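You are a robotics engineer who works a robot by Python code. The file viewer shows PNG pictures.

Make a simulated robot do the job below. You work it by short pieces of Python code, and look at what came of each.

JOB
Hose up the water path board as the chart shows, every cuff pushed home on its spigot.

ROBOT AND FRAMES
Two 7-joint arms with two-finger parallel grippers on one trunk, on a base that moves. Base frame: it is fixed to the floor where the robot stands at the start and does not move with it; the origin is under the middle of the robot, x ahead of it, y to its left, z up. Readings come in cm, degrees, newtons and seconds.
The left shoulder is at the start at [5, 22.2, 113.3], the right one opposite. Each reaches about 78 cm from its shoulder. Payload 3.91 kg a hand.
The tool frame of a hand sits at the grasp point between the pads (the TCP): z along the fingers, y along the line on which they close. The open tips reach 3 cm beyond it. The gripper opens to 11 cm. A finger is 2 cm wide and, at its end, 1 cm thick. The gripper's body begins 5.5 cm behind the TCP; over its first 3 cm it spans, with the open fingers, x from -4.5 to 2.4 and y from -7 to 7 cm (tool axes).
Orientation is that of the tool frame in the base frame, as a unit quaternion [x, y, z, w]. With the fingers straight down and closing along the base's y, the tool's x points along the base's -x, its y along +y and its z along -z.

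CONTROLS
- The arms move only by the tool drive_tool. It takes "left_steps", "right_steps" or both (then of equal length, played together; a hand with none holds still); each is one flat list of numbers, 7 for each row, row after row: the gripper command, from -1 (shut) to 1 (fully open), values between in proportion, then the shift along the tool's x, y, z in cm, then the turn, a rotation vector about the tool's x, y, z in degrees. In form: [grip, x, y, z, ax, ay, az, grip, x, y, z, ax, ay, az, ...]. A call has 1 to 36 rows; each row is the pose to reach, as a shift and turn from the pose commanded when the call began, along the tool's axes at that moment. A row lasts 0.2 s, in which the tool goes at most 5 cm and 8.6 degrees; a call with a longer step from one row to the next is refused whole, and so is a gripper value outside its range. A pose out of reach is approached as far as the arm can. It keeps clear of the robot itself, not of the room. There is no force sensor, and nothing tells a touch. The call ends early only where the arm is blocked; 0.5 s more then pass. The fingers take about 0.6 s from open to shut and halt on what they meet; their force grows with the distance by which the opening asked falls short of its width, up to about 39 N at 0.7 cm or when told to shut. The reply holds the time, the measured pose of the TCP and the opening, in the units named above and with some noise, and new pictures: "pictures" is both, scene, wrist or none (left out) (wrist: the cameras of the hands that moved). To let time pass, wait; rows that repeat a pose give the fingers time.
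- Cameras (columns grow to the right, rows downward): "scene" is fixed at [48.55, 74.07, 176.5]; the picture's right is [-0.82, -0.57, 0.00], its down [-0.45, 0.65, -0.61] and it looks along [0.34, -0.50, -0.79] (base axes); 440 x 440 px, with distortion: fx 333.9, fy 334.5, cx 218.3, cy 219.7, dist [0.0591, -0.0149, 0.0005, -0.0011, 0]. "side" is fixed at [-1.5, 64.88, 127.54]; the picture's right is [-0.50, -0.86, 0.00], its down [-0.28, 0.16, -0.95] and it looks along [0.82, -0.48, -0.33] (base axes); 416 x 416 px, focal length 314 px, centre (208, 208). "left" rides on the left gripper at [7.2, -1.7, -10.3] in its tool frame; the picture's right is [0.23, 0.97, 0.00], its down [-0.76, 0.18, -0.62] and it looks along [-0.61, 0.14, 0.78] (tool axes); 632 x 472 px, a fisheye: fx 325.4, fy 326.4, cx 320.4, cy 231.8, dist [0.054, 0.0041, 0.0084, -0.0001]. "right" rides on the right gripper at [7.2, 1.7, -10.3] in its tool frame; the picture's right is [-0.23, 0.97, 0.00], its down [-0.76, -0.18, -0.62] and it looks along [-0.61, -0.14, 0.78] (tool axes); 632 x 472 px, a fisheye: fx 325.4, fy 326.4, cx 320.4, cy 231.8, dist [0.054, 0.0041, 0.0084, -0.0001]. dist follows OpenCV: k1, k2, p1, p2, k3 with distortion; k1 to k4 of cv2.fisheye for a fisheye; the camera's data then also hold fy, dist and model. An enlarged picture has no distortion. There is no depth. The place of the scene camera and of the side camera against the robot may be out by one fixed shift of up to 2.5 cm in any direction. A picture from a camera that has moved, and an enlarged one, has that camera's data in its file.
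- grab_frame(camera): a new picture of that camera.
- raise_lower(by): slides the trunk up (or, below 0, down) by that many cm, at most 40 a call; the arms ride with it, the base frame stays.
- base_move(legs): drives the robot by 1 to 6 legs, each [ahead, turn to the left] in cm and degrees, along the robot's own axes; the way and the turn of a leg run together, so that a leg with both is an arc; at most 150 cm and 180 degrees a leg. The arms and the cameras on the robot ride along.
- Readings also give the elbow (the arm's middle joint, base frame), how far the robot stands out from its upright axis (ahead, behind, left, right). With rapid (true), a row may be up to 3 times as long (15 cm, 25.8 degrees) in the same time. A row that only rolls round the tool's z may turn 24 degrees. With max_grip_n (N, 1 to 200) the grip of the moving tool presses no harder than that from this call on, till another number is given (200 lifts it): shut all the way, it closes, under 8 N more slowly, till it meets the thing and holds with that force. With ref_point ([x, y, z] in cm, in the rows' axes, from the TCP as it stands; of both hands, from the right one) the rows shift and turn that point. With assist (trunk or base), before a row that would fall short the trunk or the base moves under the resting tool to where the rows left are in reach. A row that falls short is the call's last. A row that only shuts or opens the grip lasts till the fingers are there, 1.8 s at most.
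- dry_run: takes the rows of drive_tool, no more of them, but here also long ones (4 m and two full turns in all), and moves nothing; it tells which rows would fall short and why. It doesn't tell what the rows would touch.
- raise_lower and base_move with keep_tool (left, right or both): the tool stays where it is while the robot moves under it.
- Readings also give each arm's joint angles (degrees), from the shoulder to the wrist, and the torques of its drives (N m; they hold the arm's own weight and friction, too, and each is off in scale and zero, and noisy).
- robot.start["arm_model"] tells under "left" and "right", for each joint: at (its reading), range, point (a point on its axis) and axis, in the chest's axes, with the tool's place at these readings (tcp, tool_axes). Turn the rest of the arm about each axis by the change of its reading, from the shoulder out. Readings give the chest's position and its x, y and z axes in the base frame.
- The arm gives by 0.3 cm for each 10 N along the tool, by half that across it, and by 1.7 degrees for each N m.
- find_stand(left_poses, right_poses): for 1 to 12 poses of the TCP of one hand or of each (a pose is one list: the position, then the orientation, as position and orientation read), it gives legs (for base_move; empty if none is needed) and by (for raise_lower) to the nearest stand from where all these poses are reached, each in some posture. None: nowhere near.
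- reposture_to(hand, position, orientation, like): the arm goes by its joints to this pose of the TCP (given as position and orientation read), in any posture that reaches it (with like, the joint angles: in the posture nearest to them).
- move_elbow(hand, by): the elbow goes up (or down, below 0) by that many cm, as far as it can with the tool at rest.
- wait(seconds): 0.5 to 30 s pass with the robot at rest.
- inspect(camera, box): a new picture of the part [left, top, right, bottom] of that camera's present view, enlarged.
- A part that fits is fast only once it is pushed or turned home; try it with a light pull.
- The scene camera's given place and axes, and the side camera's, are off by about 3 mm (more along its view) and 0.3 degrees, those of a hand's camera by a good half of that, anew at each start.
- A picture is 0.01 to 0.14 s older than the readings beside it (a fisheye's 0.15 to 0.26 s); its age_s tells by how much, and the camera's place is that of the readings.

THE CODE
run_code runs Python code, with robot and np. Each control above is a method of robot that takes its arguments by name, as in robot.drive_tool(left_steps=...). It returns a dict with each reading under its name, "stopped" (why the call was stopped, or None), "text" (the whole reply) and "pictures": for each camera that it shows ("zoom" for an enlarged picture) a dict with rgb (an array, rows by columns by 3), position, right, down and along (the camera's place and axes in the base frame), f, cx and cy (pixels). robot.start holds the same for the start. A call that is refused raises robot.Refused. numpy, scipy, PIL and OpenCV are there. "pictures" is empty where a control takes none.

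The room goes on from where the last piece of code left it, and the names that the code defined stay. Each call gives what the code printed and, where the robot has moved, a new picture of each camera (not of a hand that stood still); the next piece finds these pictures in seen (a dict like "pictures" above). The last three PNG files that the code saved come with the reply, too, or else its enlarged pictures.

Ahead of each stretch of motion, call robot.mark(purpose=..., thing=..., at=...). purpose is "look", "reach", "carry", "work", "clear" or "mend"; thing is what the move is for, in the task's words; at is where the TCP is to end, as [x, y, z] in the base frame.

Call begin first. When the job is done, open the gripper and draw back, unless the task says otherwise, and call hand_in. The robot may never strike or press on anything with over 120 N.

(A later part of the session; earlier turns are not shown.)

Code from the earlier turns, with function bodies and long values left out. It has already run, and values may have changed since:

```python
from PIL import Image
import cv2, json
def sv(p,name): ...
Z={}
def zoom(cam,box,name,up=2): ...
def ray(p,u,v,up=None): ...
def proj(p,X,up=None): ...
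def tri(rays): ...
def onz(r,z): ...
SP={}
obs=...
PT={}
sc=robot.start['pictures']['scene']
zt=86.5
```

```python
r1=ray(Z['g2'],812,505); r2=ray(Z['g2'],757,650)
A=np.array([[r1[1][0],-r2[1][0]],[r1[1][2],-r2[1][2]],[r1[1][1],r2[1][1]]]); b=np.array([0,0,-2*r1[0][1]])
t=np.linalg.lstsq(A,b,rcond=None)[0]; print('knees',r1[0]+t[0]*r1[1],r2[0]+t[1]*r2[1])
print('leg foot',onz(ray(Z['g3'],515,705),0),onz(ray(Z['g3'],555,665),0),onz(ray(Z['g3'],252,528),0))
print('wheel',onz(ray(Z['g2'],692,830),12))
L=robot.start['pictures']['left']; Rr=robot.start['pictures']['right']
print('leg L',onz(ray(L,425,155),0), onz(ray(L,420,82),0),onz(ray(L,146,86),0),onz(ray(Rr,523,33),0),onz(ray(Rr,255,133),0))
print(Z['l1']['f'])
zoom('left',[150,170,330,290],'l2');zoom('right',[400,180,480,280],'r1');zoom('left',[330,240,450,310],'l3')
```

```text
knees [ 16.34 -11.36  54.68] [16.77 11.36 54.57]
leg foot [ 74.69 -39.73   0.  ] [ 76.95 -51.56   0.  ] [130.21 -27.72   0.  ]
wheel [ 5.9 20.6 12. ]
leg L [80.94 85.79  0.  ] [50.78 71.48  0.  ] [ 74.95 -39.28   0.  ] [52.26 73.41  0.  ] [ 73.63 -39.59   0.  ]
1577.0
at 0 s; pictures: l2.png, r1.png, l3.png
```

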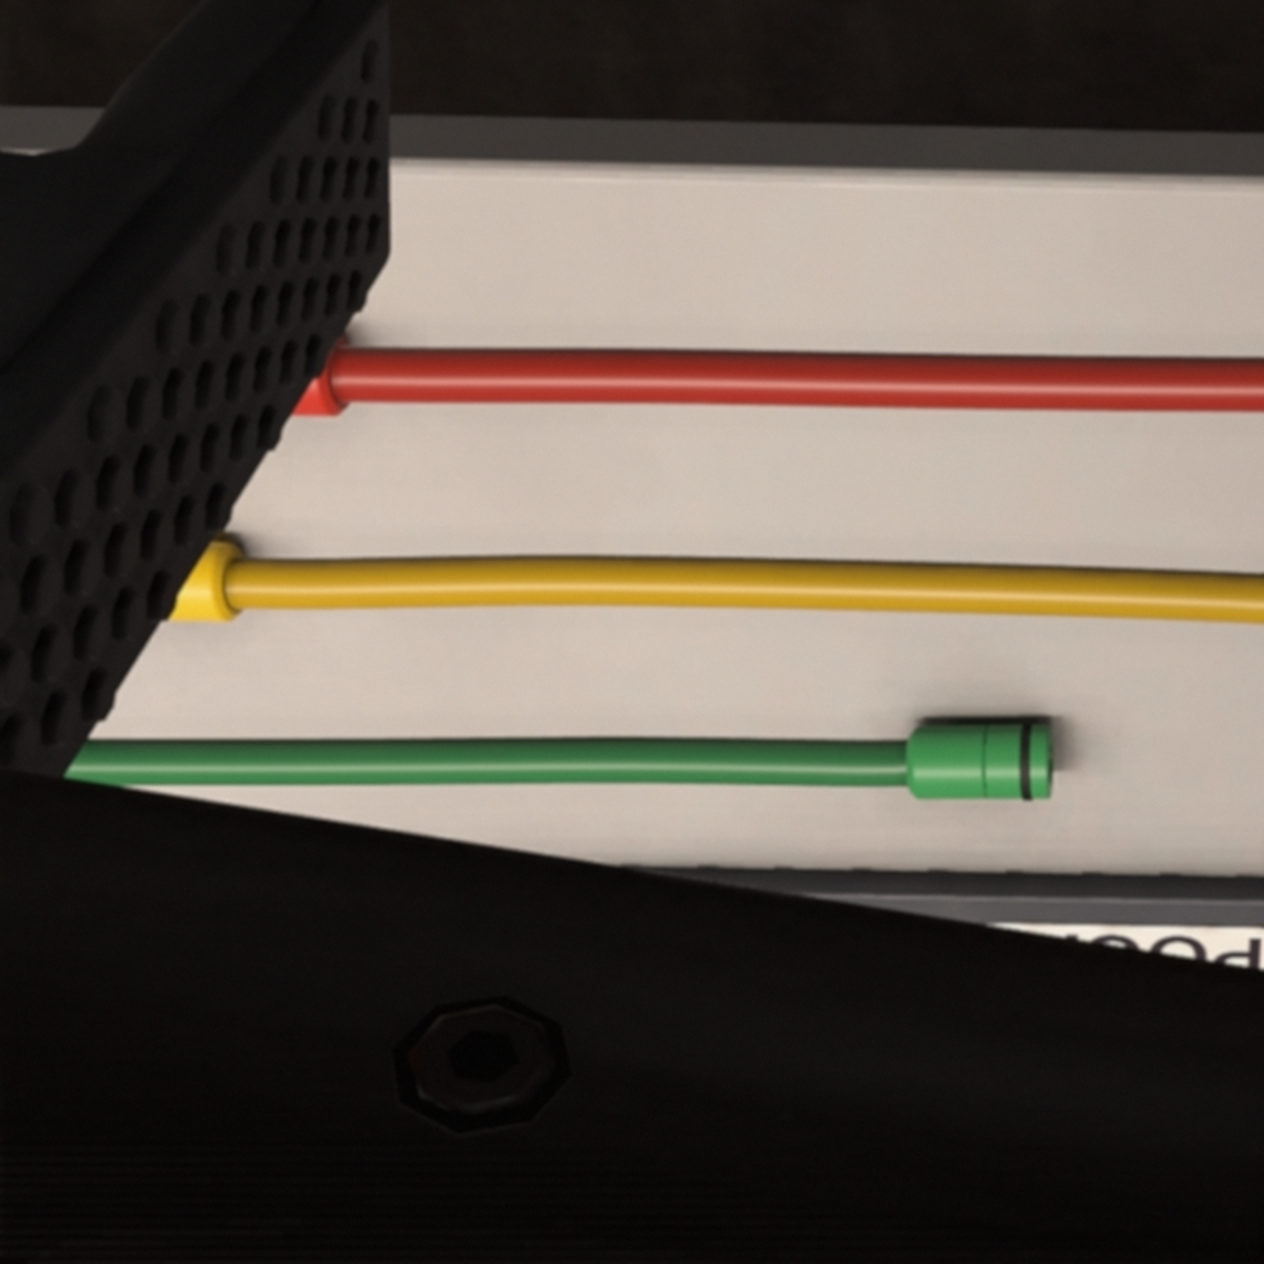

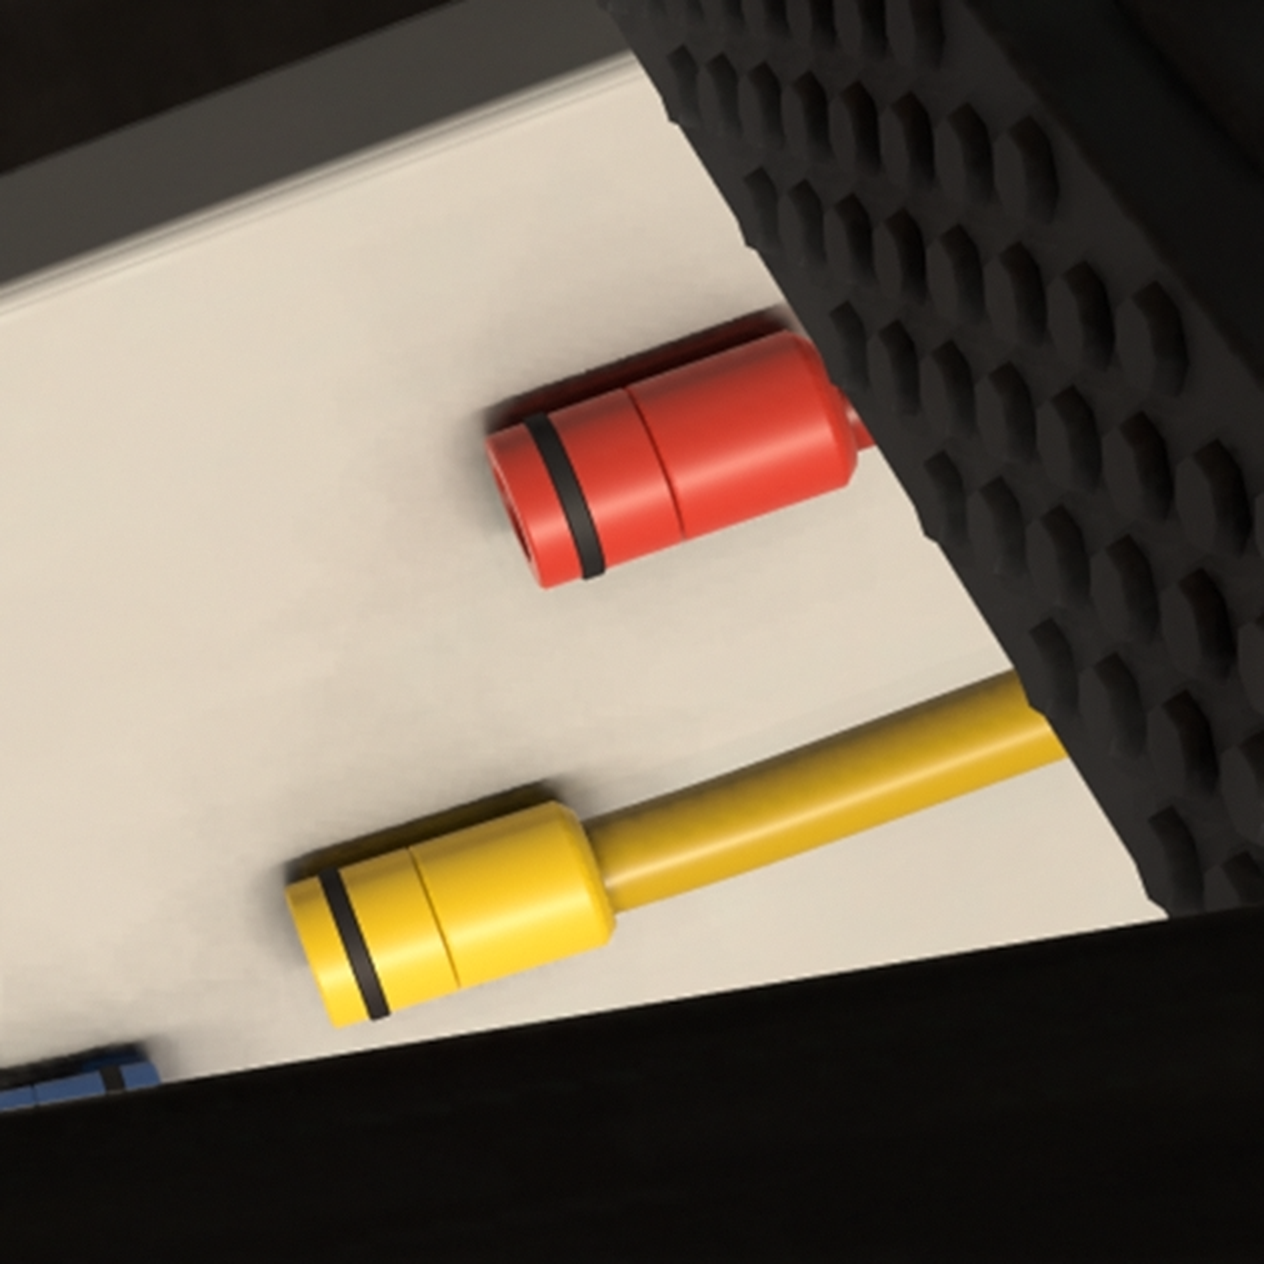

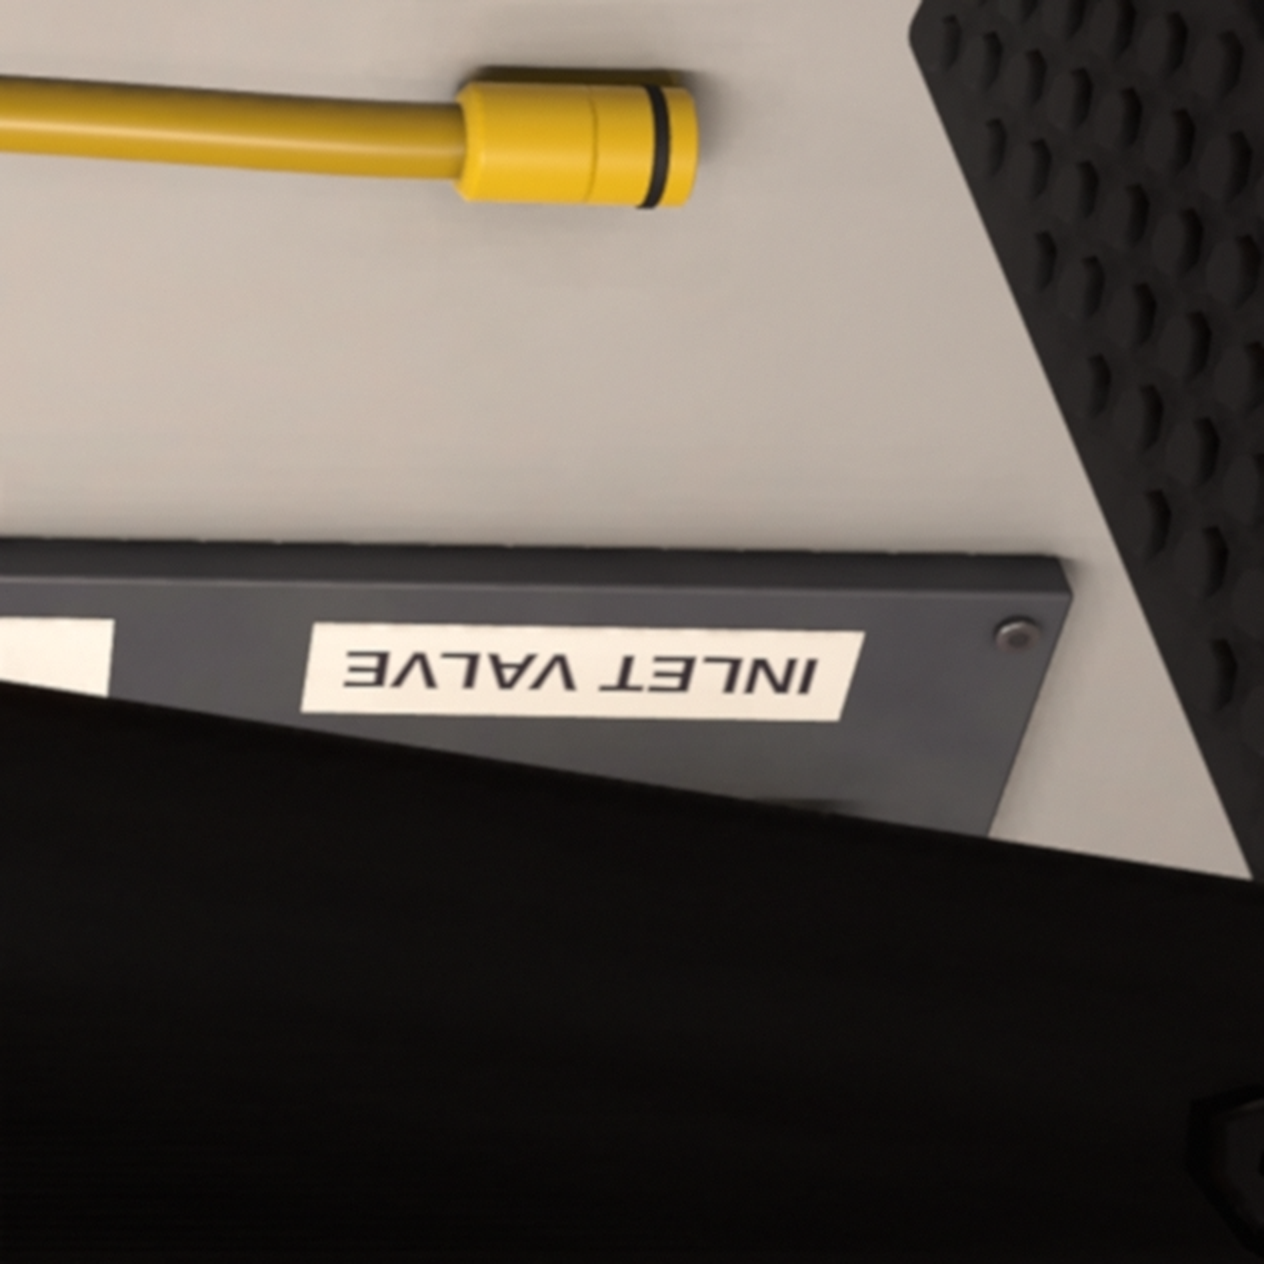

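```python
np.set_printoptions(precision=3,suppress=True)
for i in range(3):
    r=robot.grab_frame(camera='left'); p=r['pictures']['left']; print(p['position'],p['along'],p['right'],[k for k in r.keys()])
print(r['text'])
for k,o in {'redR_back':[('l2',333,378),('r1',838,418)],'yellowR_back':[('l2',230,583),('r1',593,868)]}.items():
    X,e=tri([ray(Z[n],u,v) for n,u,v in o]); print(k,X,e,X-PT[k])
zoom('scene',[150,280,230,360],'s7');zoom('side',[230,90,320,180],'g4');zoom('side',[350,110,416,176],'g5')
```

```text
[ 32.95  26.11 130.65] [ 0.607  0.143 -0.781] [-0.228  0.974  0.001] ['stopped', 'text', 'taken', 'pictures']
[ 32.95  26.11 130.65] [ 0.607  0.143 -0.781] [-0.228  0.974  0.001] ['stopped', 'text', 'taken', 'pictures']
[ 32.95  26.11 130.65] [ 0.607  0.143 -0.781] [-0.228  0.974  0.001] ['stopped', 'text', 'taken', 'pictures']
taken
redR_back [63.879 11.622 86.585] [0.01844691068841916, 0.018446910688426094] [ 0.853 -0.013 -0.18 ]
yellowR_back [71.118  8.758 86.349] [0.05068263624065395, 0.050682636240629186] [ 0.796  0.018 -0.486]
at 0 s; pictures: s7.png, g4.png, g5.png
```

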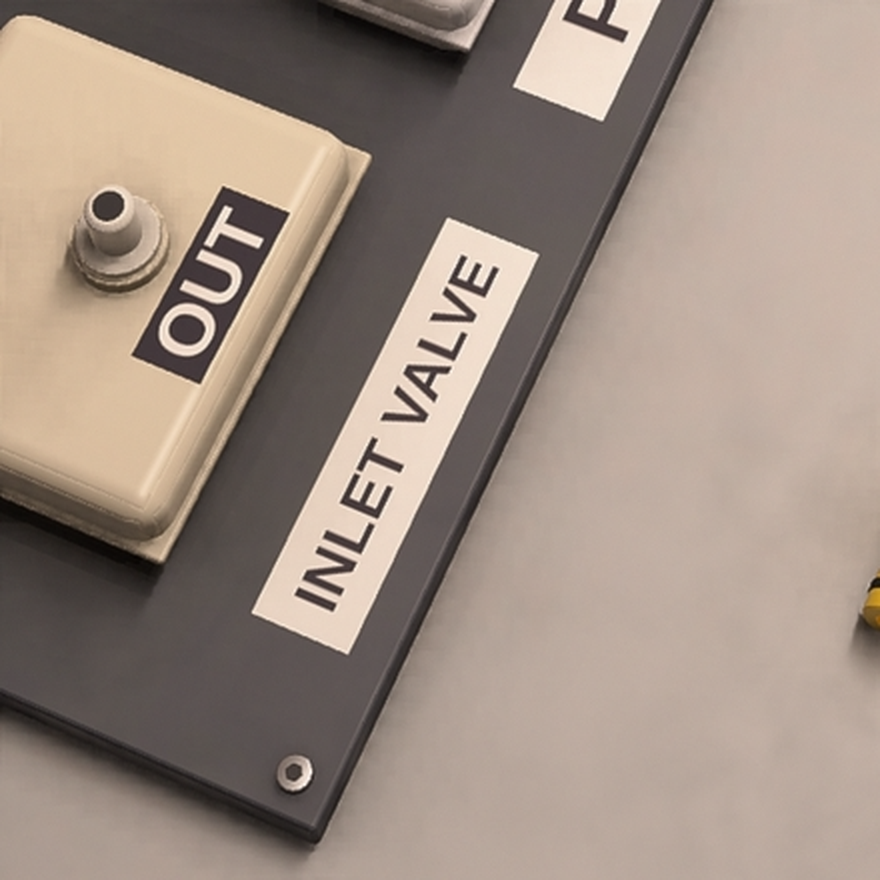

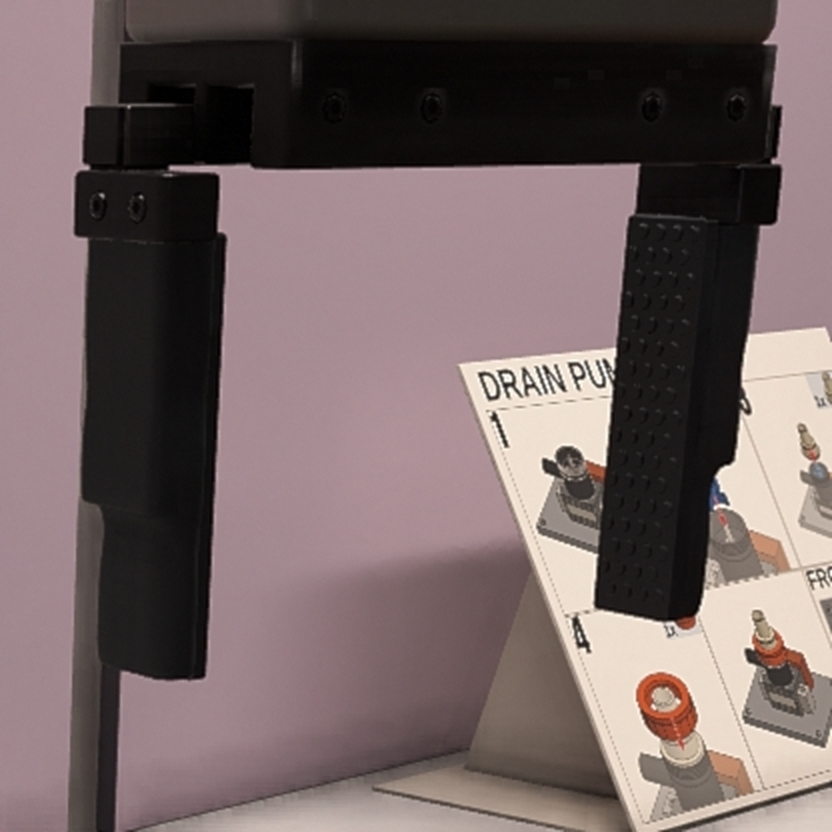

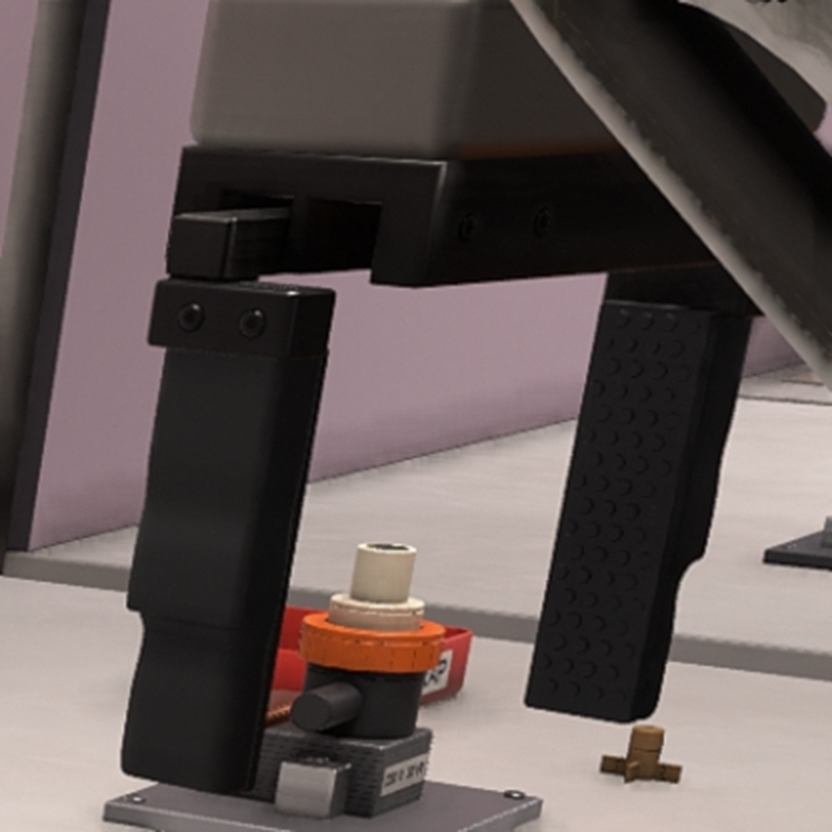

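```python
from scipy.spatial.transform import Rotation as Rot, Slerp
from scipy.optimize import least_squares
for n,p in Z.items():
    p['cam']={'s':'scene','d':'side','l':'left','r':'right'}.get(n[0]) or {'g2':'scene'}.get(n,'side')
def zoom(cam,box,name,up=None):
    r=robot.inspect(camera=cam,box=[int(round(b)) for b in box]); p=r['pictures']['zoom']; Z[name]=p
    if up is None: up=2 if cam in('scene','side') else 1.5
    im=Image.fromarray(np.asarray(p['rgb']).astype(np.uint8))
    im=im.resize((int(im.width*up),int(im.height*up)),Image.LANCZOS); im.save(name+'.png'); p['up']=up; p['cam']=cam
    return p
def Rc(p): 
    M=np.array([p['right'],p['down'],p['along']],float).T
    U,_,Vt=np.linalg.svd(M); return U@Vt
OBS={ # name: list of (pic,u,v,sigma_px)
'valve_out':[('s1',350,688),('d1',294,360),('s7',107,205)],
'pocket_out':[('s1',247,237),('d1',496,188)],
'pocket_vent':[('s1',348,81),('d1',653,150)],
'pocket_in':[('s1',621,204),('d2',219,437)],
'soft_in':[('s2',245,270),('d2',386,275)],
'soft_out':[('s2',542,365),('d2',559,341)],
'sump_drain':[('s3',114,458),('d3',78,260)],
'sump_in':[('s3',456,433),('d3',360,287)],
'pump_in':[('s3',306,160),('d3',370,188)],
'pump_out':[('s3',569,231),('d3',549,235)],
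'yellowL_mouth':[('s4',163,640),('d4',146,446)],
'redL_mouth':[('s4',316,838),('d4',140,670)],
'greenL_mouth':[('s4',196,178),('d4',625,118)],
'blueL_mouth':[('s6',545,106),('d3',590,588)],
'screw_pump':[('s3',824,301),('d3',790,372)],
'screw_valve':[('s7',294,772),('d1',146,706),('l3',1016,634)],
'lv1':[('s7',349,655),('d1',247,674),('l3',865,631)],
'lv2':[('s7',251,612),('d1',212,640),('l3',839,721)],
'lv3':[('s7',539,254),('d1',575,556),('l3',314,623)],
'lv4':[('s7',449,217),('d1',537,529),('l3',301,711)],
'lp1':[('s7',603,122),('d1',681,521),('l3',114,619)],
}
TOOLOBS=[('left',(-1,-1),'g4',595,607),('left',(1,-1),'g4',667,619),('left',(1,1),'g4',205,678),('right',(-1,-1),'g5',526,706),('right',(1,-1),'g5',630,722),
 ('left',(1,1),'l1',966,400),('left',(-1,1),'l1',797,717),('left',(-1,-1),'l2',391,255)]
HP0={'left':(np.array(robot.start['left_position']),Rot.from_quat(robot.start['left_orientation']).as_matrix()),
     'right':(np.array(robot.start['right_position']),Rot.from_quat(robot.start['right_orientation']).as_matrix())}
cams=['scene','side','left','right']
CAL={c:np.zeros(6) for c in cams}; CAL['shift']=np.zeros(3)
def corr(p,cal=None,extra=None):
    cal=cal or CAL
    c=p['cam']; R=Rc(p); q=dict(p)
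    pos=np.array(p['position'],float)+R@cal[c][:3]
    if c in('scene','side'): pos=pos+cal['shift']
    R=R@Rot.from_rotvec(np.radians(cal[c][3:])).as_matrix()
    if extra is not None:
        pos=pos+extra[:3]; R=Rot.from_rotvec(np.radians(extra[3:])).as_matrix()@R
    q['position']=pos;q['right'],q['down'],q['along']=R.T
    return q
def bundle(verbose=True):
    names=list(OBS)
    X0=[tri([ray(corr(Z[o[0]]),o[1],o[2]) for o in OBS[k]])[0] for k in names]
    keys=sorted({(Z[o[0]]['cam'],)+tuple(Z[o[0]]['position']) for k in names for o in OBS[k] if Z[o[0]]['cam'] in('left','right')})
    x0=np.concatenate([np.concatenate([CAL[c] for c in cams]),CAL['shift'],[1,3],np.zeros(6*len(keys)),np.ravel(X0)])
    def unpack(x):
        cal={c:x[6*i:6*i+6] for i,c in enumerate(cams)}; cal['shift']=x[24:27]
        ex={k:x[29+6*i:35+6*i] for i,k in enumerate(keys)}
        return cal,x[27:29],ex,x[29+6*len(keys):].reshape(-1,3)
    def res(x):
        cal,fg,ex,X=unpack(x); r=[]; C={}
        def gc(n,useex=True):
            if (n,useex) not in C:
                C[n,useex]=corr(Z[n],cal,ex.get((Z[n]['cam'],)+tuple(Z[n]['position'])) if useex else None)
            return C[n,useex]
        for k,P in zip(names,X):
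            for o in OBS[k]: r+=list((proj(gc(o[0]),P)-o[1:3])/(o[3] if len(o)>3 else 1.5))
        for h,(sx,sy),n,u,v in TOOLOBS:
            P=HP0[h][0]+HP0[h][1]@np.array([sx*fg[0],sy*5.5,fg[1]])
            r+=list((proj(gc(n,False),P)-[u,v])/(4 if n[0]=='g' else 15))
        for c in cams:
            s=[.3,.3,.5,.3,.3,.3] if c in('scene','side') else [.15,.15,.2,.17,.17,.17]
            r+=list(cal[c]/s)
        r+=list(cal['shift']/1.3); r+=list((fg-[1,3])/[.05,.1])
        for k in keys: r+=list(ex[k]/[.05,.05,.05,.1,.1,.1])
        zs=[P[2] for k,P in zip(names,X) if k in SP]; r+=list((np.array(zs)-np.mean(zs))/0.02)
        return np.array(r)
    s=least_squares(res,x0); cal,fg,ex,X=unpack(s.x)
    CAL.update({k:v.copy() for k,v in cal.items()})
    cov=np.linalg.inv(s.jac.T@s.jac); sd=np.sqrt(np.diag(cov))[29+6*len(keys):].reshape(-1,3)
    for k,P,e in zip(names,X,sd):
        PT[k]=P
        if verbose: print(k,P,e)
    print('cost',s.cost,len(s.fun),'max',np.abs(s.fun).max(),np.abs(s.fun).argmax(),'fg',fg)
    if verbose: print(CAL,ex)
    return s
s=bundle()
```

```text
valve_out [84.184 51.632 91.806] [0.344 0.189 0.262]
pocket_out [97.626 41.18  91.804] [0.437 0.187 0.264]
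pocket_vent [99.044 34.318 91.802] [0.455 0.182 0.264]
pocket_in [88.036 33.032 91.8  ] [0.39  0.169 0.263]
soft_in [101.916  20.642  91.802] [0.492 0.198 0.264]
soft_out [91.163 18.378 91.803] [0.428 0.196 0.263]
sump_drain [104.565   7.925  91.804] [0.531 0.24  0.264]
sump_in [95.046 -0.185 91.806] [0.483 0.272 0.263]
pump_in [108.241  -9.633  91.803] [0.588 0.327 0.264]
pump_out [ 97.497 -11.895  91.805] [0.52  0.335 0.264]
yellowL_mouth [63.605 47.627 86.028] [0.254 0.151 0.26 ]
redL_mouth [55.552 50.329 86.087] [0.219 0.146 0.256]
greenL_mouth [72.68  31.277 86.147] [0.314 0.156 0.269]
blueL_mouth [75.145  3.056 86.243] [0.365 0.257 0.276]
screw_pump [ 89.883 -19.613  86.377] [0.502 0.399 0.301]
screw_valve [73.513 58.599 86.334] [0.286 0.197 0.266]
lv1 [74.174 55.685 86.234] [0.29  0.187 0.266]
lv2 [76.738 56.228 86.279] [0.305 0.193 0.27 ]
lv3 [76.458 44.916 86.249] [0.31  0.161 0.269]
lv4 [78.964 45.437 86.268] [0.325 0.166 0.272]
lp1 [77.272 41.019 86.206] [0.319 0.156 0.272]
cost 11.11563290412063 159 max 1.182181085948173 98 fg [0.966 2.937]
{'scene': array([-0.083,  0.038,  0.431, -0.056, -0.119,  0.05 ]), 'side': array([ 0.02 , -0.089, -0.227, -0.047,  0.084, -0.044]), 'left': array([ 0.133, -0.121,  0.129, -0.051,  0.069, -0.007]), 'right': array([ 0.,  0.,  0., -0., -0.,  0.]), 'shift': array([ 0.993,  0.019, -0.668])} {('left', np.float64(32.95), np.float64(26.11), np.float64(130.65)): array([ 0.007,  0.005,  0.005,  0.021, -0.038,  0.   ])}
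at 0 s; pictures: none, as the robot has not moved
```

```python
AM=robot.start['arm_model']
def rotm(a,t):
    K=np.array([[0,-a[2],a[1]],[a[2],0,-a[0]],[-a[1],a[0],0]]); return np.eye(3)+np.sin(t)*K+(1-np.cos(t))*K@K
ARM={}
for h in('left','right'):
    m=AM[h]; ax=np.array(m['axis'],float); ax/=np.linalg.norm(ax,axis=1)[:,None]
    ARM[h]=dict(q0=np.array(m['at']),lim=np.array(m['range']),pt=np.array(m['point'],float),ax=ax,tcp=np.array(m['tcp']),R=np.array(m['tool_axes']).T)
def fk(h,q):
    A=ARM[h]; R=np.eye(3); t=np.zeros(3); P=[];W=[]
    for i in range(7):
        P.append(R@A['pt'][i]+t); W.append(R@A['ax'][i])
        Ri=rotm(A['ax'][i],np.radians(q[i]-A['q0'][i])); t=t+R@(A['pt'][i]-Ri@A['pt'][i]); R=R@Ri
    return R@A['tcp']+t,R@A['R'],np.array(P),np.array(W)
for h in ARM:
    p,R,P,W=fk(h,np.zeros(7)); print(h,p,R,P,W,sep='\n')
# board frame
names=['valve_out','pocket_in','soft_out','sump_in','pump_out']
d=PT['valve_out']-PT['pump_out']; U=np.array([d[0],d[1],0]);U/=np.linalg.norm(U); N=np.array([U[1],-U[0],0]); UP=np.array([0,0,1.]); O=PT['pocket_in']*[1,1,0]
def un(P): return np.array([(P-O)@U,(P-O)@N,P[2]])
def xyz(u,n,z): return O+u*U+n*N+z*UP
print('heading',np.degrees(np.arctan2(N[1],N[0])))
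for k in SP: print(k,un(PT[k]))
bk={'yellowL_back':[('s4',203,541),('d4',309,378)],'redL_back':[('s4',353,729),('d4',320,586)],'redR_back':[('s6',734,463),('d3',590,770)],
'yellowR_back':[('s6',561,282),('d3',524,666)],'greenR_back':[('s5',183,590),('d3',686,486)],'blueR_back':[('s5',669,158),('d5',630,390)],
'blueL_back':[('s6',603,17),('d3',675,565)],'greenL_back':[('s6',170,689),('d4',745,73)]}
for k,o in bk.items():
    X,e=tri([ray(corr(Z[n]),u,v) for n,u,v in o]); PT[k]=X; print(k,X,un(X),np.round(e,2))
sc['cam']='scene'
for nm,uv in [('front edge1',(250,440)),('front2',(300,260)),('front corner R',(342,141)),('wall1',(0,355)),('wall2',(199,106))]:
    print(nm,un(onz(ray(corr(sc),*uv),85)))
print('robot',un(np.zeros(3)),'legs',un(np.array([74.5,-39.5,0])),un(np.array([51.5,72.5,0])))
```

```text
left
[  5.012  22.225 -77.567]
[[-1. -0. -0.]
 [-0.  1.  0.]
 [ 0.  0. -1.]]
[[  5.     15.78    0.   ]
 [  5.     22.22    0.   ]
 [  4.997  22.213  -8.93 ]
 [  7.01   22.216 -29.767]
 [  5.016  22.222 -38.979]
 [  5.011  22.227 -58.567]
 [  5.006  22.224 -64.067]]
[[ 0. -1.  0.]
 [ 1.  0.  0.]
 [-0. -0.  1.]
 [ 0. -1. -0.]
 [-0. -0.  1.]
 [ 0. -1. -0.]
 [ 0. -0.  1.]]
right
[  4.99  -22.225 -77.567]
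[[-1.  0. -0.]
 [ 0.  1. -0.]
 [ 0. -0. -1.]]
[[  5.    -15.78    0.   ]
 [  5.    -22.22    0.   ]
 [  4.997 -22.224  -8.923]
 [  6.998 -22.225 -29.763]
 [  4.998 -22.227 -38.983]
 [  4.993 -22.223 -58.567]
 [  4.993 -22.224 -64.067]]
[[ 0. -1.  0.]
 [-1.  0. -0.]
 [-0.  0. -1.]
 [ 0. -1. -0.]
 [-0.  0. -1.]
 [ 0. -1.  0.]
 [-0. -0. -1.]]
heading 11.835828503707349
valve_out [18.995  0.045 91.806]
pocket_out [ 6.007 11.058 91.804]
pocket_vent [-0.999 11.038 91.802]
pocket_in [ 0.   0.  91.8]
soft_in [-14.974  11.044  91.802]
soft_out [-14.985   0.055  91.803]
sump_drain [-27.964  11.029  91.804]
sump_in [-33.949   0.048  91.806]
pump_in [-45.903  11.025  91.803]
pump_out [-45.912   0.045  91.805]
yellowL_back [64.346 43.594 86.098] [ 15.196 -21.02   86.098] [0.12 0.12]
redL_back [56.334 46.323 86.141] [ 19.51  -28.302  86.141] [0.13 0.13]
redR_back [64.267 11.495 85.785] [-16.204 -27.681  85.785] [0.02 0.02]
yellowR_back [71.557  8.615 85.876] [-20.518 -21.136  85.876] [0.03 0.03]
greenR_back [82.017 -7.233 85.99 ] [-38.175 -14.15   85.99 ] [0.04 0.04]
blueR_back [ 77.882 -36.648  85.907] [-66.117 -24.23   85.907] [0.03 0.03]
blueL_back [75.401 -1.164 86.213] [-30.878 -19.38   86.213] [0.03 0.03]
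greenL_back [73.753 27.166 85.966] [ -2.812 -15.182  85.966] [0.09 0.09]
front edge1 [ 38.338 -32.605  85.   ]
front2 [-11.27  -31.798  85.   ]
front corner R [-73.208 -33.604  85.   ]
wall1 [45.277 32.497 85.   ]
wall2 [-73.213  31.108  85.   ]
robot [-14.273 -92.939   0.   ] legs [-68.214 -28.125   0.   ] [ 46.122 -27.664   0.   ]
at 0 s; pictures: none, as the robot has not moved
```

```python
import time
def nrm(v): return np.array(v,float)/np.linalg.norm(v)
SG={'left':1,'right':-1}
def toolR(m,w,a):
    a=np.radians(a); z=-w*np.cos(a)+m*np.sin(a); x=-m*np.cos(a)-w*np.sin(a); return np.array([x,np.cross(z,x),z]).T
def archpose(h,mid,ud,theta,phi,chord,a=30,zg=2.4,back=1.45):
    # mid: midpoint of the two cuff backs; ud: horizontal unit vector to the left cuff
    s=SG[h]; th=np.radians(theta); ph=np.radians(phi); nd=np.array([ud[1],-ud[0],0])
    m=s*ud*np.cos(th)-UP*np.sin(th); e=s*ud*np.sin(th)+UP*np.cos(th); w=e*np.cos(ph)-nd*np.sin(ph)
    R=toolR(m,w,a); G=mid+s*ud*chord/2+m*back
    return G-R[:,2]*zg,R
def tochest(st,p,R):
    x,y,hd,zc=st; Rz=rotm([0,0,1],np.radians(hd)); return Rz.T@(p-[x,y,zc]),Rz.T@R
def ik(h,q,p,R,it=30,null=0.0,elb=None):
    lim=ARM[h]['lim']; q=np.array(q,float); mid=lim.mean(1); half=(lim[:,1]-lim[:,0])/2
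    for i in range(it):
        pp,RR,P,W=fk(h,q); e=np.r_[(p-pp)/25,Rot.from_matrix(R@RR.T).as_rotvec()]
        J=np.vstack([np.cross(W,pp-P).T/25,W.T])
        Jp=J.T@np.linalg.inv(J@J.T+1e-3*np.eye(6)); dq=Jp@e
        if null and i<it-3:
            x=(q-mid)/half; g=-np.sign(x)*np.abs(x)**5/np.radians(half)*2
            nv=np.linalg.svd(J)[2][-1]; dq+=nv*np.clip(null*(nv@g),-.1,.1)
        mx=np.abs(dq).max()
        if mx>0.4: dq*=0.4/mx
        q=np.clip(q+np.degrees(dq),lim[:,0],lim[:,1])
        if not null and np.linalg.norm(e)<1e-4: break
    pp,RR,P,W=fk(h,q)
    return q,np.linalg.norm(np.r_[(p-pp),np.degrees(Rot.from_matrix(R@RR.T).as_rotvec())]),P
def margin(h,q): lim=ARM[h]['lim']; return np.minimum(q-lim[:,0],lim[:,1]-q).min()
rng=np.random.default_rng(0)
def allik(h,p,R,n=25):
    lim=ARM[h]['lim']; out=[]
    for i in range(n):
        q,e,P=ik(h,rng.uniform(lim[:,0],lim[:,1]),p,R,it=60,null=0.3)
        if e<0.3 and not any(np.abs(q-o[0]).max()<15 for o in out): out.append((q,P[3],margin(h,q)))
    return out
np.set_printoptions(precision=1,suppress=True,linewidth=160)
st=(*xyz(0,-57,0)[:2],11.8,113.3)
for nm,args in {'grasp':(xyz(0,-20,86.1),U,0,0,35.5),'ins back':(xyz(0,11,94.2),U,90,65,19),'ins front':(xyz(0,0,94.2),U,90,65,19)}.items():
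    for h in('left','right'):
        print(nm,h)
        for o in allik(h,*tochest(st,*archpose(h,*args))): print('  ',*o)
```

```text
grasp left
   [ 102.3   25.7 -121.4  112.5  -92.3   91.7   -5.6] [32.2 33.6  4.9] 23.282171435769186
grasp right
   [ 102.4   25.5 -121.4  112.5  -92.3   91.7   -5.7] [ 32.2 -33.5   4.9] 23.31635500211536
ins back left
   [ 38.5  -6.8  -1.   79.9  16.6 -62.4 157.7] [ 25.   18.7 -21.9] 14.29580178990048
   [  85.3   32.7 -101.7   79.9   38.6  -26.  -121.2] [31.  36.6 -2.5] 45.34964906429221
   [  62.    30.2  -64.3   79.9 -140.4   39.4   28.9] [ 28.9  35.6 -11.8] 23.56318844700445
ins back right
   [  67.9   32.   -74.    79.8 -139.5   35.8   35.8] [ 29.5 -36.4  -9.4] 24.53981335848195
   [  85.9   32.5 -102.6   79.8   38.5  -25.6 -120.3] [ 31.1 -36.5  -2.3] 44.37824114957374
   [ 38.6  -6.8  -1.1  79.8  16.7 -62.3 157.7] [ 25.  -18.7 -21.9] 14.281478442047671
   [  58.    28.1  -57.5   79.8 -141.5   42.    23.9] [ 28.5 -34.8 -13.4] 22.48293714964285
ins front left
   [ 20.1  -7.3  -4.1 110.   13.7 -73.7 161.8] [ 17.   18.3 -27. ] 10.242577355494547
   [  79.7   46.   -96.6  110.1   21.7  -42.4 -108.6] [26.7 42.2 -4.2] 33.93235791211036
   [  37.6   33.4  -42.7  110.  -154.4   57.4   28.8] [ 21.8  37.5 -19.4] 9.560652690127085
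   [  54.6   43.2  -65.5  110.  -154.3   50.    47.8] [ 24.2  41.2 -12.6] 9.66948746431541
   [  67.    45.8  -80.9  110.1   24.3  -46.  -120.6] [25.5 42.2 -8.4] 33.93534157251432
ins front right
   [  43.3   37.6  -50.7  109.9 -154.    54.6   35.8] [ 22.7 -39.2 -17. ] 9.954929859844668
   [  61.3   44.8  -73.8  109.9 -155.    47.7   54. ] [ 25.  -41.8 -10.3] 9.049361277455944
   [  68.1   45.8  -82.3  110.    24.1  -45.6 -119.7] [ 25.7 -42.2  -8. ] 34.04261612564753
   [ 20.1  -7.3  -4.2 110.   13.7 -73.6 161.8] [ 17.  -18.3 -27. ] 10.238597659237087
at 0 s; pictures: none, as the robot has not moved
```

```python
qG=np.array([102,25,-121,112,-92,92,-6.]); qI=np.array([60,30,-60,90,-135,45,28.])
def ikB(h,st,pose,q0):
    q,e,P=ik(h,q0,*tochest(st,*pose),it=40,null=0.4); return q,e,P
for zc in(113.3,123):
  for nr in(-55,-62):
    st=(*xyz(0,nr,0)[:2],11.8,zc)
    print('zc',zc,'nr',nr)
    for nn in(-28,-15):
        q,e,P=ikB('left',st,archpose('left',xyz(0,nn,86.1),U,0,0,35.5),qG); print('   grasp',nn,q,round(e,1),round(margin('left',q)),P[3])
    for phi in(50,65,80):
        for nn in(0,11):
            q,e,P=ikB('left',st,archpose('left',xyz(0,nn,94.2),U,90,phi,19),qI); print('   ins',phi,nn,q,round(e,1),round(margin('left',q)),P[3])
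```

```text
zc 113.3 nr -55
   grasp -28 [ 104.1   24.5 -124.   132.4  -91.4   89.8   14.4] 0.0 12 [32.2 33.   5.7]
   grasp -15 [ 101.4   24.7 -120.6  105.7  -92.7   92.   -11.2] 0.0 23 [32.4 33.1  4.5]
   ins 50 0 [  46.5   46.2  -54.1  109.4 -131.6   41.8   16.9] 0.0 32 [ 21.6  42.6 -14.1]
   ins 50 11 [  67.2   36.4  -72.3   78.7 -107.8   29.9   -0.8] 0.0 56 [28.4 38.3 -9.2]
   ins 65 0 [  44.1   41.1  -54.1  114.7 -155.9   55.2   41.2] 0.0 8 [ 22.2  40.6 -16.1]
   ins 65 11 [  62.5   33.7  -67.5   86.1 -143.3   40.3   35.4] 0.0 21 [ 28.2  37.2 -11.3]
   ins 80 0 [  74.1   40.6  -91.6  115.7 -164.    66.6   82.5] 1.7 0 [28.  40.1 -6.6]
   ins 80 11 [  76.4   31.1  -89.1   88.1 -157.5   50.5   72.1] 0.0 6 [30.8 35.8 -6.2]
zc 113.3 nr -62
   grasp -28 [ 103.2   26.  -122.3  118.9  -92.    91.3    0.1] 0.0 24 [32.  33.8  5.2]
   grasp -15 [  98.    20.8 -118.    87.7  -93.8   92.6  -24.3] 0.0 22 [33.3 31.1  3. ]
   ins 50 0 [  61.    41.2  -66.8   91.  -119.    33.6    8.8] 0.0 45 [ 26.1  40.4 -10.8]
   ins 50 11 [ 71.6  22.8 -70.6  50.5 -85.5  31.5 -29.3] 0.0 46 [32.  32.  -8.3]
   ins 65 0 [  55.7   37.   -61.9   97.4 -148.7   46.2   38.1] 0.0 15 [ 26.1  38.7 -13.2]
   ins 65 11 [  74.    24.6  -79.9   61.6 -125.5   28.1   24.5] 0.0 39 [31.9 32.8 -7.4]
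   ins 80 0 [  74.4   35.2  -88.2   99.  -161.    56.8   75.2] 0.0 3 [29.6 37.7 -6.8]
   ins 80 11 [  80.5   21.3  -93.3   64.9 -148.    37.9   64.9] 0.0 16 [33.1 31.1 -4.8]
zc 123 nr -55
   grasp -28 [  83.9   24.4 -125.5  122.3 -109.4   91.1   14.8] 0.0 21 [32.5 33.  -4.1]
   grasp -15 [  84.1   23.4 -118.5   97.  -106.4   89.8  -10.6] 0.0 25 [32.8 32.4 -3.8]
   ins 50 0 [  27.9   36.7  -43.1   99.8 -135.1   35.9    0.3] 0.0 29 [ 17.9  38.9 -21.1]
   ins 50 11 [  59.3   31.8  -75.4   68.3 -101.3   18.9  -13.5] 0.0 55 [ 27.9  36.3 -13. ]
   ins 65 0 [  15.9   21.3  -28.9  105.  -162.8   48.3   11.2] 0.0 1 [ 14.4  32.1 -26.5]
   ins 65 11 [  43.4   24.4  -50.8   76.2 -150.9   33.9   19.9] 0.0 13 [ 25.   33.1 -19.3]
   ins 80 0 [  67.4   37.  -100.9  107.3 -164.    61.    93.8] 16.8 0 [27.9 38.6 -9.9]
   ins 80 11 [  66.    27.1  -90.9   78.6 -164.    43.    80.4] 7.6 0 [ 30.   34.  -11.2]
zc 123 nr -62
   grasp -28 [  84.6   25.1 -121.5  109.8 -107.5   90.5    0.8] 0.0 25 [32.5 33.3 -3.6]
   grasp -15 [  82.1   18.8 -114.7   78.7 -105.9   89.1  -24.3] 0.0 26 [33.4 30.1 -4.8]
   ins 50 0 [  49.1   35.9  -64.    81.3 -120.2   24.6   -1.6] 0.0 44 [ 24.6  38.2 -15.8]
   ins 50 11 [ 63.3  14.3 -65.8  33.5 -71.   27.7 -55.8] 0.0 32 [ 31.5  27.8 -12.4]
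   ins 65 0 [  33.3   24.8  -41.8   87.9 -156.4   40.    18.1] 0.0 8 [ 21.4  33.5 -22.3]
   ins 65 11 [  63.1   18.1  -75.1   48.7 -126.5   18.2   15. ] 0.0 38 [ 31.   29.6 -12.6]
   ins 80 0 [  65.5   31.6  -93.1   90.1 -164.    49.7   85. ] 11.3 0 [ 29.   36.1 -11. ]
   ins 80 11 [  68.4   15.8  -89.7   52.6 -161.8   29.3   70. ] 0.0 2 [ 32.1  28.4 -10.7]
at 0 s; pictures: none, as the robot has not moved
```

```python
ZT=85.0; ZC=86.1; ZTOP=91.8; ZCOL=90.1; CL=4.05
HOSE={'yellow':('sump_drain','pump_in'),'blue':('pocket_out','soft_in'),'red':('valve_out','pocket_in'),'green':('soft_out','sump_in')}
def hosegeo(c):
    a=PT[c+'L_back'].copy();b=PT[c+'R_back'].copy();a[2]=b[2]=ZC
    return (a+b)/2,nrm(a-b),np.linalg.norm(a-b)
def insgeo(c,dz=0):
    a=PT[HOSE[c][0]].copy();b=PT[HOSE[c][1]].copy();a[2]=b[2]=ZCOL+CL+dz
    return (a+b)/2,nrm(a-b),np.linalg.norm(a-b)
def segd(a,b,c,d):
    t=np.linspace(0,1,12)[:,None]; A=a+(b-a)*t;B=c+(d-c)*t
    return np.linalg.norm(A[:,None]-B[None],axis=2).min()
HD0=np.degrees(np.arctan2(N[1],N[0]))
def evalst(st,c,kind,phi=55):
    out=[];Ps={}
    for h in SG:
        if kind=='g': mid,ud,L=hosegeo(c); pose=archpose(h,mid,ud,0,0,L); q0=qG
        else: mid,ud,L=insgeo(c); pose=archpose(h,mid,ud,90,phi,L); q0=qI
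        q,e,P=ik(h,q0,*tochest(st,*pose),it=22,null=0.6); Ps[h]=P
        m=min(margin(h,q),q[3]-15) if e<0.5 else -e
        tors=min(segd(P[3],P[5],np.array([2,0,5.]),np.array([2,0,-40.])),segd(P[2],P[3],np.array([2,0,5.]),np.array([2,0,-40.]))+3)
        out.append((m,tors,q))
    dd=segd(Ps['left'][3],Ps['left'][5],Ps['right'][3],Ps['right'][5])
    return min(out[0][0],out[1][0],(min(out[0][1],out[1][1])-16)*4,(dd-10)*4),out,dd
t0=time.time()
for ur,nr in[(-15,-57),(-20,-57),(-15,-62),(-20,-62),(-20,-53)]:
    line=[]
    for c in HOSE:
        for kind in 'gi':
            best=max((evalst((*xyz(ur,nr,0)[:2],HD0+dh,113.3),c,kind)[0],dh) for dh in range(-40,41,10))
            line.append(f'{c[0]}{kind}:{best[0]:.0f}@{best[1]}')
    print(ur,nr,*line,round(time.time()-t0))
```

```text
-15 -57 yg:24@20 yi:21@0 bg:21@-40 bi:34@0 rg:23@20 ri:13@-10 gg:22@0 gi:21@20 2
-20 -57 yg:24@20 yi:29@0 bg:22@-40 bi:30@0 rg:26@30 ri:11@0 gg:23@0 gi:24@10 4
-15 -62 yg:23@10 yi:-3@-10 bg:20@-40 bi:34@0 rg:24@20 ri:15@0 gg:21@0 gi:28@10 6
-20 -62 yg:22@20 yi:19@0 bg:21@-40 bi:26@0 rg:24@30 ri:14@0 gg:22@0 gi:33@10 8
-20 -53 yg:24@20 yi:20@10 bg:24@-40 bi:25@-10 rg:23@30 ri:8@-10 gg:23@0 gi:18@10 10
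at 0 s; pictures: none, as the robot has not moved
```

```python
for ur,nr in[(-17,-57)]:
  for phi in(55,48):
    print('phi',phi,list(range(-40,41,10)))
    for c in HOSE:
        for kind in 'gi':
            print(c,kind,[round(evalst((*xyz(ur,nr,0)[:2],HD0+dh,113.3),c,kind,phi)[0]) for dh in range(-40,41,10)])
for c,kind,dh in[('yellow','g',10),('yellow','g',0),('yellow','i',0),('blue','g',-30),('blue','i',0),('red','g',20),('red','i',0),('red','i',20),('green','i',0)]:
    m,out,dd=evalst((*xyz(-17,-57,0)[:2],HD0+dh,113.3),c,kind,50); print(c,kind,dh,round(m),round(dd),*[(round(o[1]),o[2]) for o in out])
```

```text
phi 55 [-40, -30, -20, -10, 0, 10, 20, 30, 40]
yellow g [-21, -10, 2, 12, 17, 22, 24, 21, 13]
yellow i [-12, -7, -1, 19, 25, 5, -166, -188, -36]
blue g [22, 20, 16, 3, -12, -25, -36, -45, -53]
blue i [-116, -28, -1, 23, 32, 23, 14, -6, -11]
red g [-23, -14, -4, 2, 8, 16, 22, 21, 12]
red i [-23, -21, -4, 11, 9, 5, 2, -1, -4]
green g [-1, 13, 18, 21, 22, 19, 14, 3, -12]
green i [-12, 6, 10, 12, 15, 20, 13, 17, 3]
phi 48 [-40, -30, -20, -10, 0, 10, 20, 30, 40]
yellow g [-21, -10, 2, 12, 17, 22, 24, 21, 13]
yellow i [-13, -8, -3, 19, 26, 3, -19, -39, -188]
blue g [22, 20, 16, 3, -12, -25, -36, -45, -53]
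blue i [-29, -10, -6, 23, 41, 30, -1, -7, -12]
red g [-23, -14, -4, 2, 8, 16, 22, 21, 12]
red i [-39, -19, -2, 14, 13, 8, 4, 1, -3]
green g [-1, 13, 18, 21, 22, 19, 14, 3, -12]
green i [-2, 12, 20, 23, 27, 33, 27, 17, 2]
yellow g 10 22 17 (33, array([  99. ,   41.2, -118.3,  112.3, -106.8,   93.2,  -27.7])) (30, array([ 101.6,   10.5, -119.1,  104.4,  -79.9,   91. ,    8.6]))
yellow g 0 17 17 (34, array([  96.4,   57.9, -115.9,  121.5, -110.8,   98. ,  -24.8])) (28, array([  99.7,   -0.6, -116.5,   94.9,  -80.9,   93. ,    1.2]))
yellow i 0 26 42 (29, array([  77.3,    3. ,  -87.4,   53.1, -122.4,   25.9,   24.4])) (33, array([ 62.3,  45.6, -56.7,  57.9, -69.3,  43.8, -52.5]))
blue g -30 20 17 (29, array([  98. ,    5.3, -117. ,   85.4,  -75. ,   94.5,    7.1])) (32, array([  93.2,   34.2, -111.3,   86.1, -111.9,   86.6,  -56.2]))
blue i 0 41 45 (33, array([ 63.5,  43.8, -61.9,  65.4, -76.7,  37.3, -40.3])) (30, array([  72.7,   17.9,  -79.3,   65.8, -119.4,   28.6,   14.2]))
red g 20 22 17 (33, array([  98.9,   42.3, -118.5,  118.9, -111. ,   92.9,  -30.3])) (29, array([ 101.2,   10.4, -117.8,  115.1,  -75.6,   88.5,   27.2]))
red i 0 12 43 (34, array([ 46.3,  70.3, -51. ,  82. , -56. ,  39.8, -57.2])) (29, array([  75.3,    3.9,  -90. ,   79.2, -152.5,   43. ,   59.2]))
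red i 20 3 43 (32, array([ 65.2,  34.1, -59.8,  57.6, -67. ,  51.3, -59.7])) (32, array([  67.1,   31.1,  -80.2,  101.4, -161.1,   55.9,   64.7]))
green i 0 23 43 (32, array([  53.6,   33.5,  -61.7,  101.9, -140.8,   44.7,   25.6])) (34, array([  53.6,   57. ,  -61.7,  102.8, -110.4,   30.9,    1.5]))
at 0 s; pictures: none, as the robot has not moved
```

```python
np.set_printoptions(precision=2,suppress=True,linewidth=160)
mid,ud,L_=hosegeo('yellow'); pl=archpose('left',mid,ud,0,0,L_)
robot.mark(purpose='reach',thing='yellow hose',at=[round(float(v),1) for v in pl[0]])
r=robot.base_move(legs=[[36.0,15.5]]); print(r['text']); LAST=r
```

```text
time: 2.2
left_position: [66.65, 43.16, 119.99]
left_orientation: [-0.143, 0.99, 0.0, -0.001]
left_width: 10.98
left_joint angles: [-23.4, 137.0, 44.4, 90.9, 132.9, -98.3, 31.9]
left_joint torques: [8.14, 4.61, 4.4, -3.23, 0.06, -0.09, 0.01]
left_elbow: [38.83, 49.02, 133.63]
right_position: [75.69, 12.26, 115.0]
right_orientation: [-0.142, 0.99, -0.001, -0.002]
right_width: 10.99
right_joint angles: [104.5, 17.2, -68.6, 89.2, -75.0, 115.2, -102.0]
right_joint torques: [10.1, 0.79, 6.38, -1.28, 0.06, 0.05, -0.09]
right_elbow: [75.54, -13.44, 121.22]
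trunk travel left (down, up): [-37.5, 10.7]
robot x, y, heading: [36.03, 4.67, 16.4]
stands out: [45.0, 29.3, 48.9, 36.0]
chest position: [36.01, 5.14, 113.28]
chest axes: [[0.9598, 0.2807, -0.0016], [-0.2807, 0.9598, 0.0003], [0.0016, 0.0001, 1.0]]
at 2 s; pictures: scene, right, left, side
```

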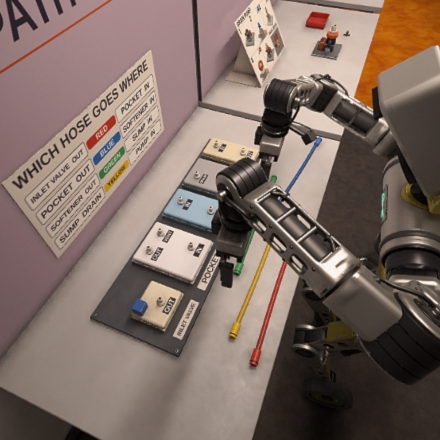

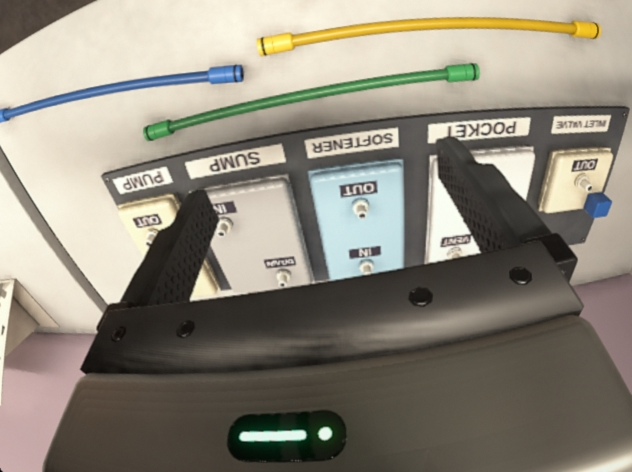

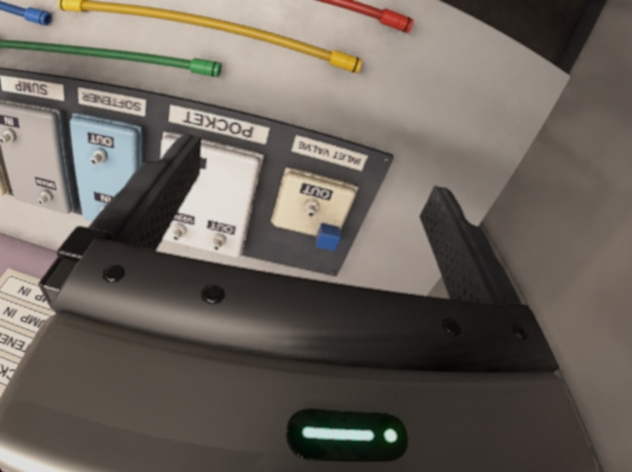

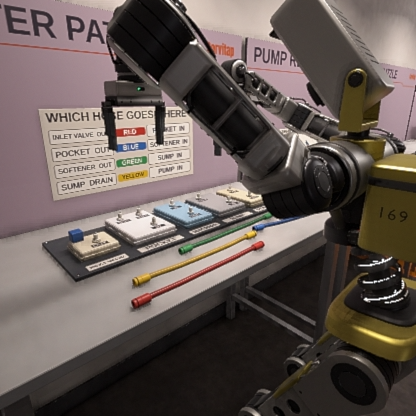

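```python
from scipy import ndimage as ndi
def frame(cam):
    p=robot.grab_frame(camera=cam)['pictures'][cam]; p['cam']=cam; return p
def zoomat(cam,P,half_cm,name,fr=None,minhalf=0,save=True):
    fr=fr or frame(cam); c=corr(fr); uv=proj(c,P); d=np.linalg.norm(P-c['position']); hp=max(half_cm/d*fr['f'],minhalf)
    H,W=fr['rgb'].shape[:2]
    if not(3<uv[0]<W-3 and 3<uv[1]<H-3): return None
    box=[max(0,uv[0]-hp),max(0,uv[1]-hp),min(W,uv[0]+hp),min(H,uv[1]+hp)]
    p=robot.inspect(camera=cam,box=[int(round(b)) for b in box])['pictures']['zoom']; p['cam']=cam; p['up']=1; Z[name]=p
    return p
def findhole(p,P,rad=0.33,search=0.7):
    c=corr(p); uv=proj(c,P); d=np.linalg.norm(P-c['position']); s=np.linalg.norm(proj(c,P+0.1*c['right'])-uv)*10
    g=np.asarray(p['rgb'],float).mean(2); H,W=g.shape
    if not(0<uv[0]<W and 0<uv[1]<H): return None
    yy,xx=np.mgrid[:H,:W]
    resp=ndi.gaussian_filter(g,s*0.45)-ndi.gaussian_filter(g,s*0.14)
    resp[(xx-uv[0])**2+(yy-uv[1])**2>(search*s)**2]=-1e9
    y0,x0=np.unravel_index(resp.argmax(),g.shape)
    win=(xx-x0)**2+(yy-y0)**2<(0.6*s)**2
    gs=ndi.gaussian_filter(g,0.7); lo=gs[y0,x0]; hi=np.percentile(gs[win],75)
    lab,_=ndi.label((gs<(lo+hi)/2)&win); m=lab==lab[y0,x0]
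    if lab[y0,x0]==0: return None
    area=m.sum()/s**2
    return np.array([xx[m].mean(),yy[m].mean()]),area,hi-lo,s
def tile(items,name,size=300,cols=4):
    ims=[]
    for p,marks,txt,ctr,hp in items:
        im=np.asarray(p['rgb']).astype(np.uint8); k=size/(2*hp)
        M=np.array([[k,0,size/2-k*ctr[0]],[0,k,size/2-k*ctr[1]]]); im=cv2.warpAffine(im,M,(size,size),flags=cv2.INTER_CUBIC)
        for uv,col in marks:
            w=M@np.r_[uv,1]; cv2.drawMarker(im,(int(round(w[0])),int(round(w[1]))),col,cv2.MARKER_CROSS,9,1)
        cv2.putText(im,txt,(3,14),cv2.FONT_HERSHEY_SIMPLEX,0.45,(255,0,255),1); ims.append(im)
    while len(ims)%cols: ims.append(np.zeros((size,size,3),np.uint8))
    Image.fromarray(np.vstack([np.hstack(ims[i:i+cols]) for i in range(0,len(ims),cols)])).save(name)
def survey(tag,camsl=('left','right'),names=None):
    items=[];found={}
    for cam in camsl:
        fr=frame(cam)
        for k in (names or SP):
            n=f'{tag}_{cam}_{k}'; p=zoomat(cam,PT[k],3,n,fr,minhalf=40)
            if p is None: continue
            f=findhole(p,PT[k])
            if f is None or f[2]<25: continue
            uv,area,con,s=f; pr=proj(corr(p),PT[k]); found[cam,k]=(n,uv[0],uv[1],max(0.7,0.02*s))
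            items.append((p,[(uv,(0,255,0)),(pr,(255,0,0))],f'{cam} {k} {area:.2f}',uv,2.2*s)); print(cam,k,'off cm',(uv-pr)/s,round(area,2),round(con))
    if items: tile(items,tag+'.png')
    return found
F=survey('v1')
```

```text
left valve_out off cm [0.13 0.53] 0.37 150
left pocket_out off cm [0.48 0.52] 0.34 156
left pocket_vent off cm [0.6 0.6] 0.35 164
left soft_in off cm [0.43 0.53] 0.83 55
right valve_out off cm [-0.36  0.28] 0.41 152
right pocket_vent off cm [ 0.59 -0.27] 0.82 105
right pocket_in off cm [-0.06  0.79] 0.27 27
right soft_in off cm [0.09 0.65] 0.83 91
right soft_out off cm [0.01 0.55] 0.39 157
right sump_drain off cm [0.23 0.59] 0.32 147
right sump_in off cm [0.23 0.7 ] 0.37 151
right pump_in off cm [ 0.18 -0.22] 0.35 33
right pump_out off cm [0.37 0.8 ] 0.34 158
at 2 s; pictures: v1.png
```

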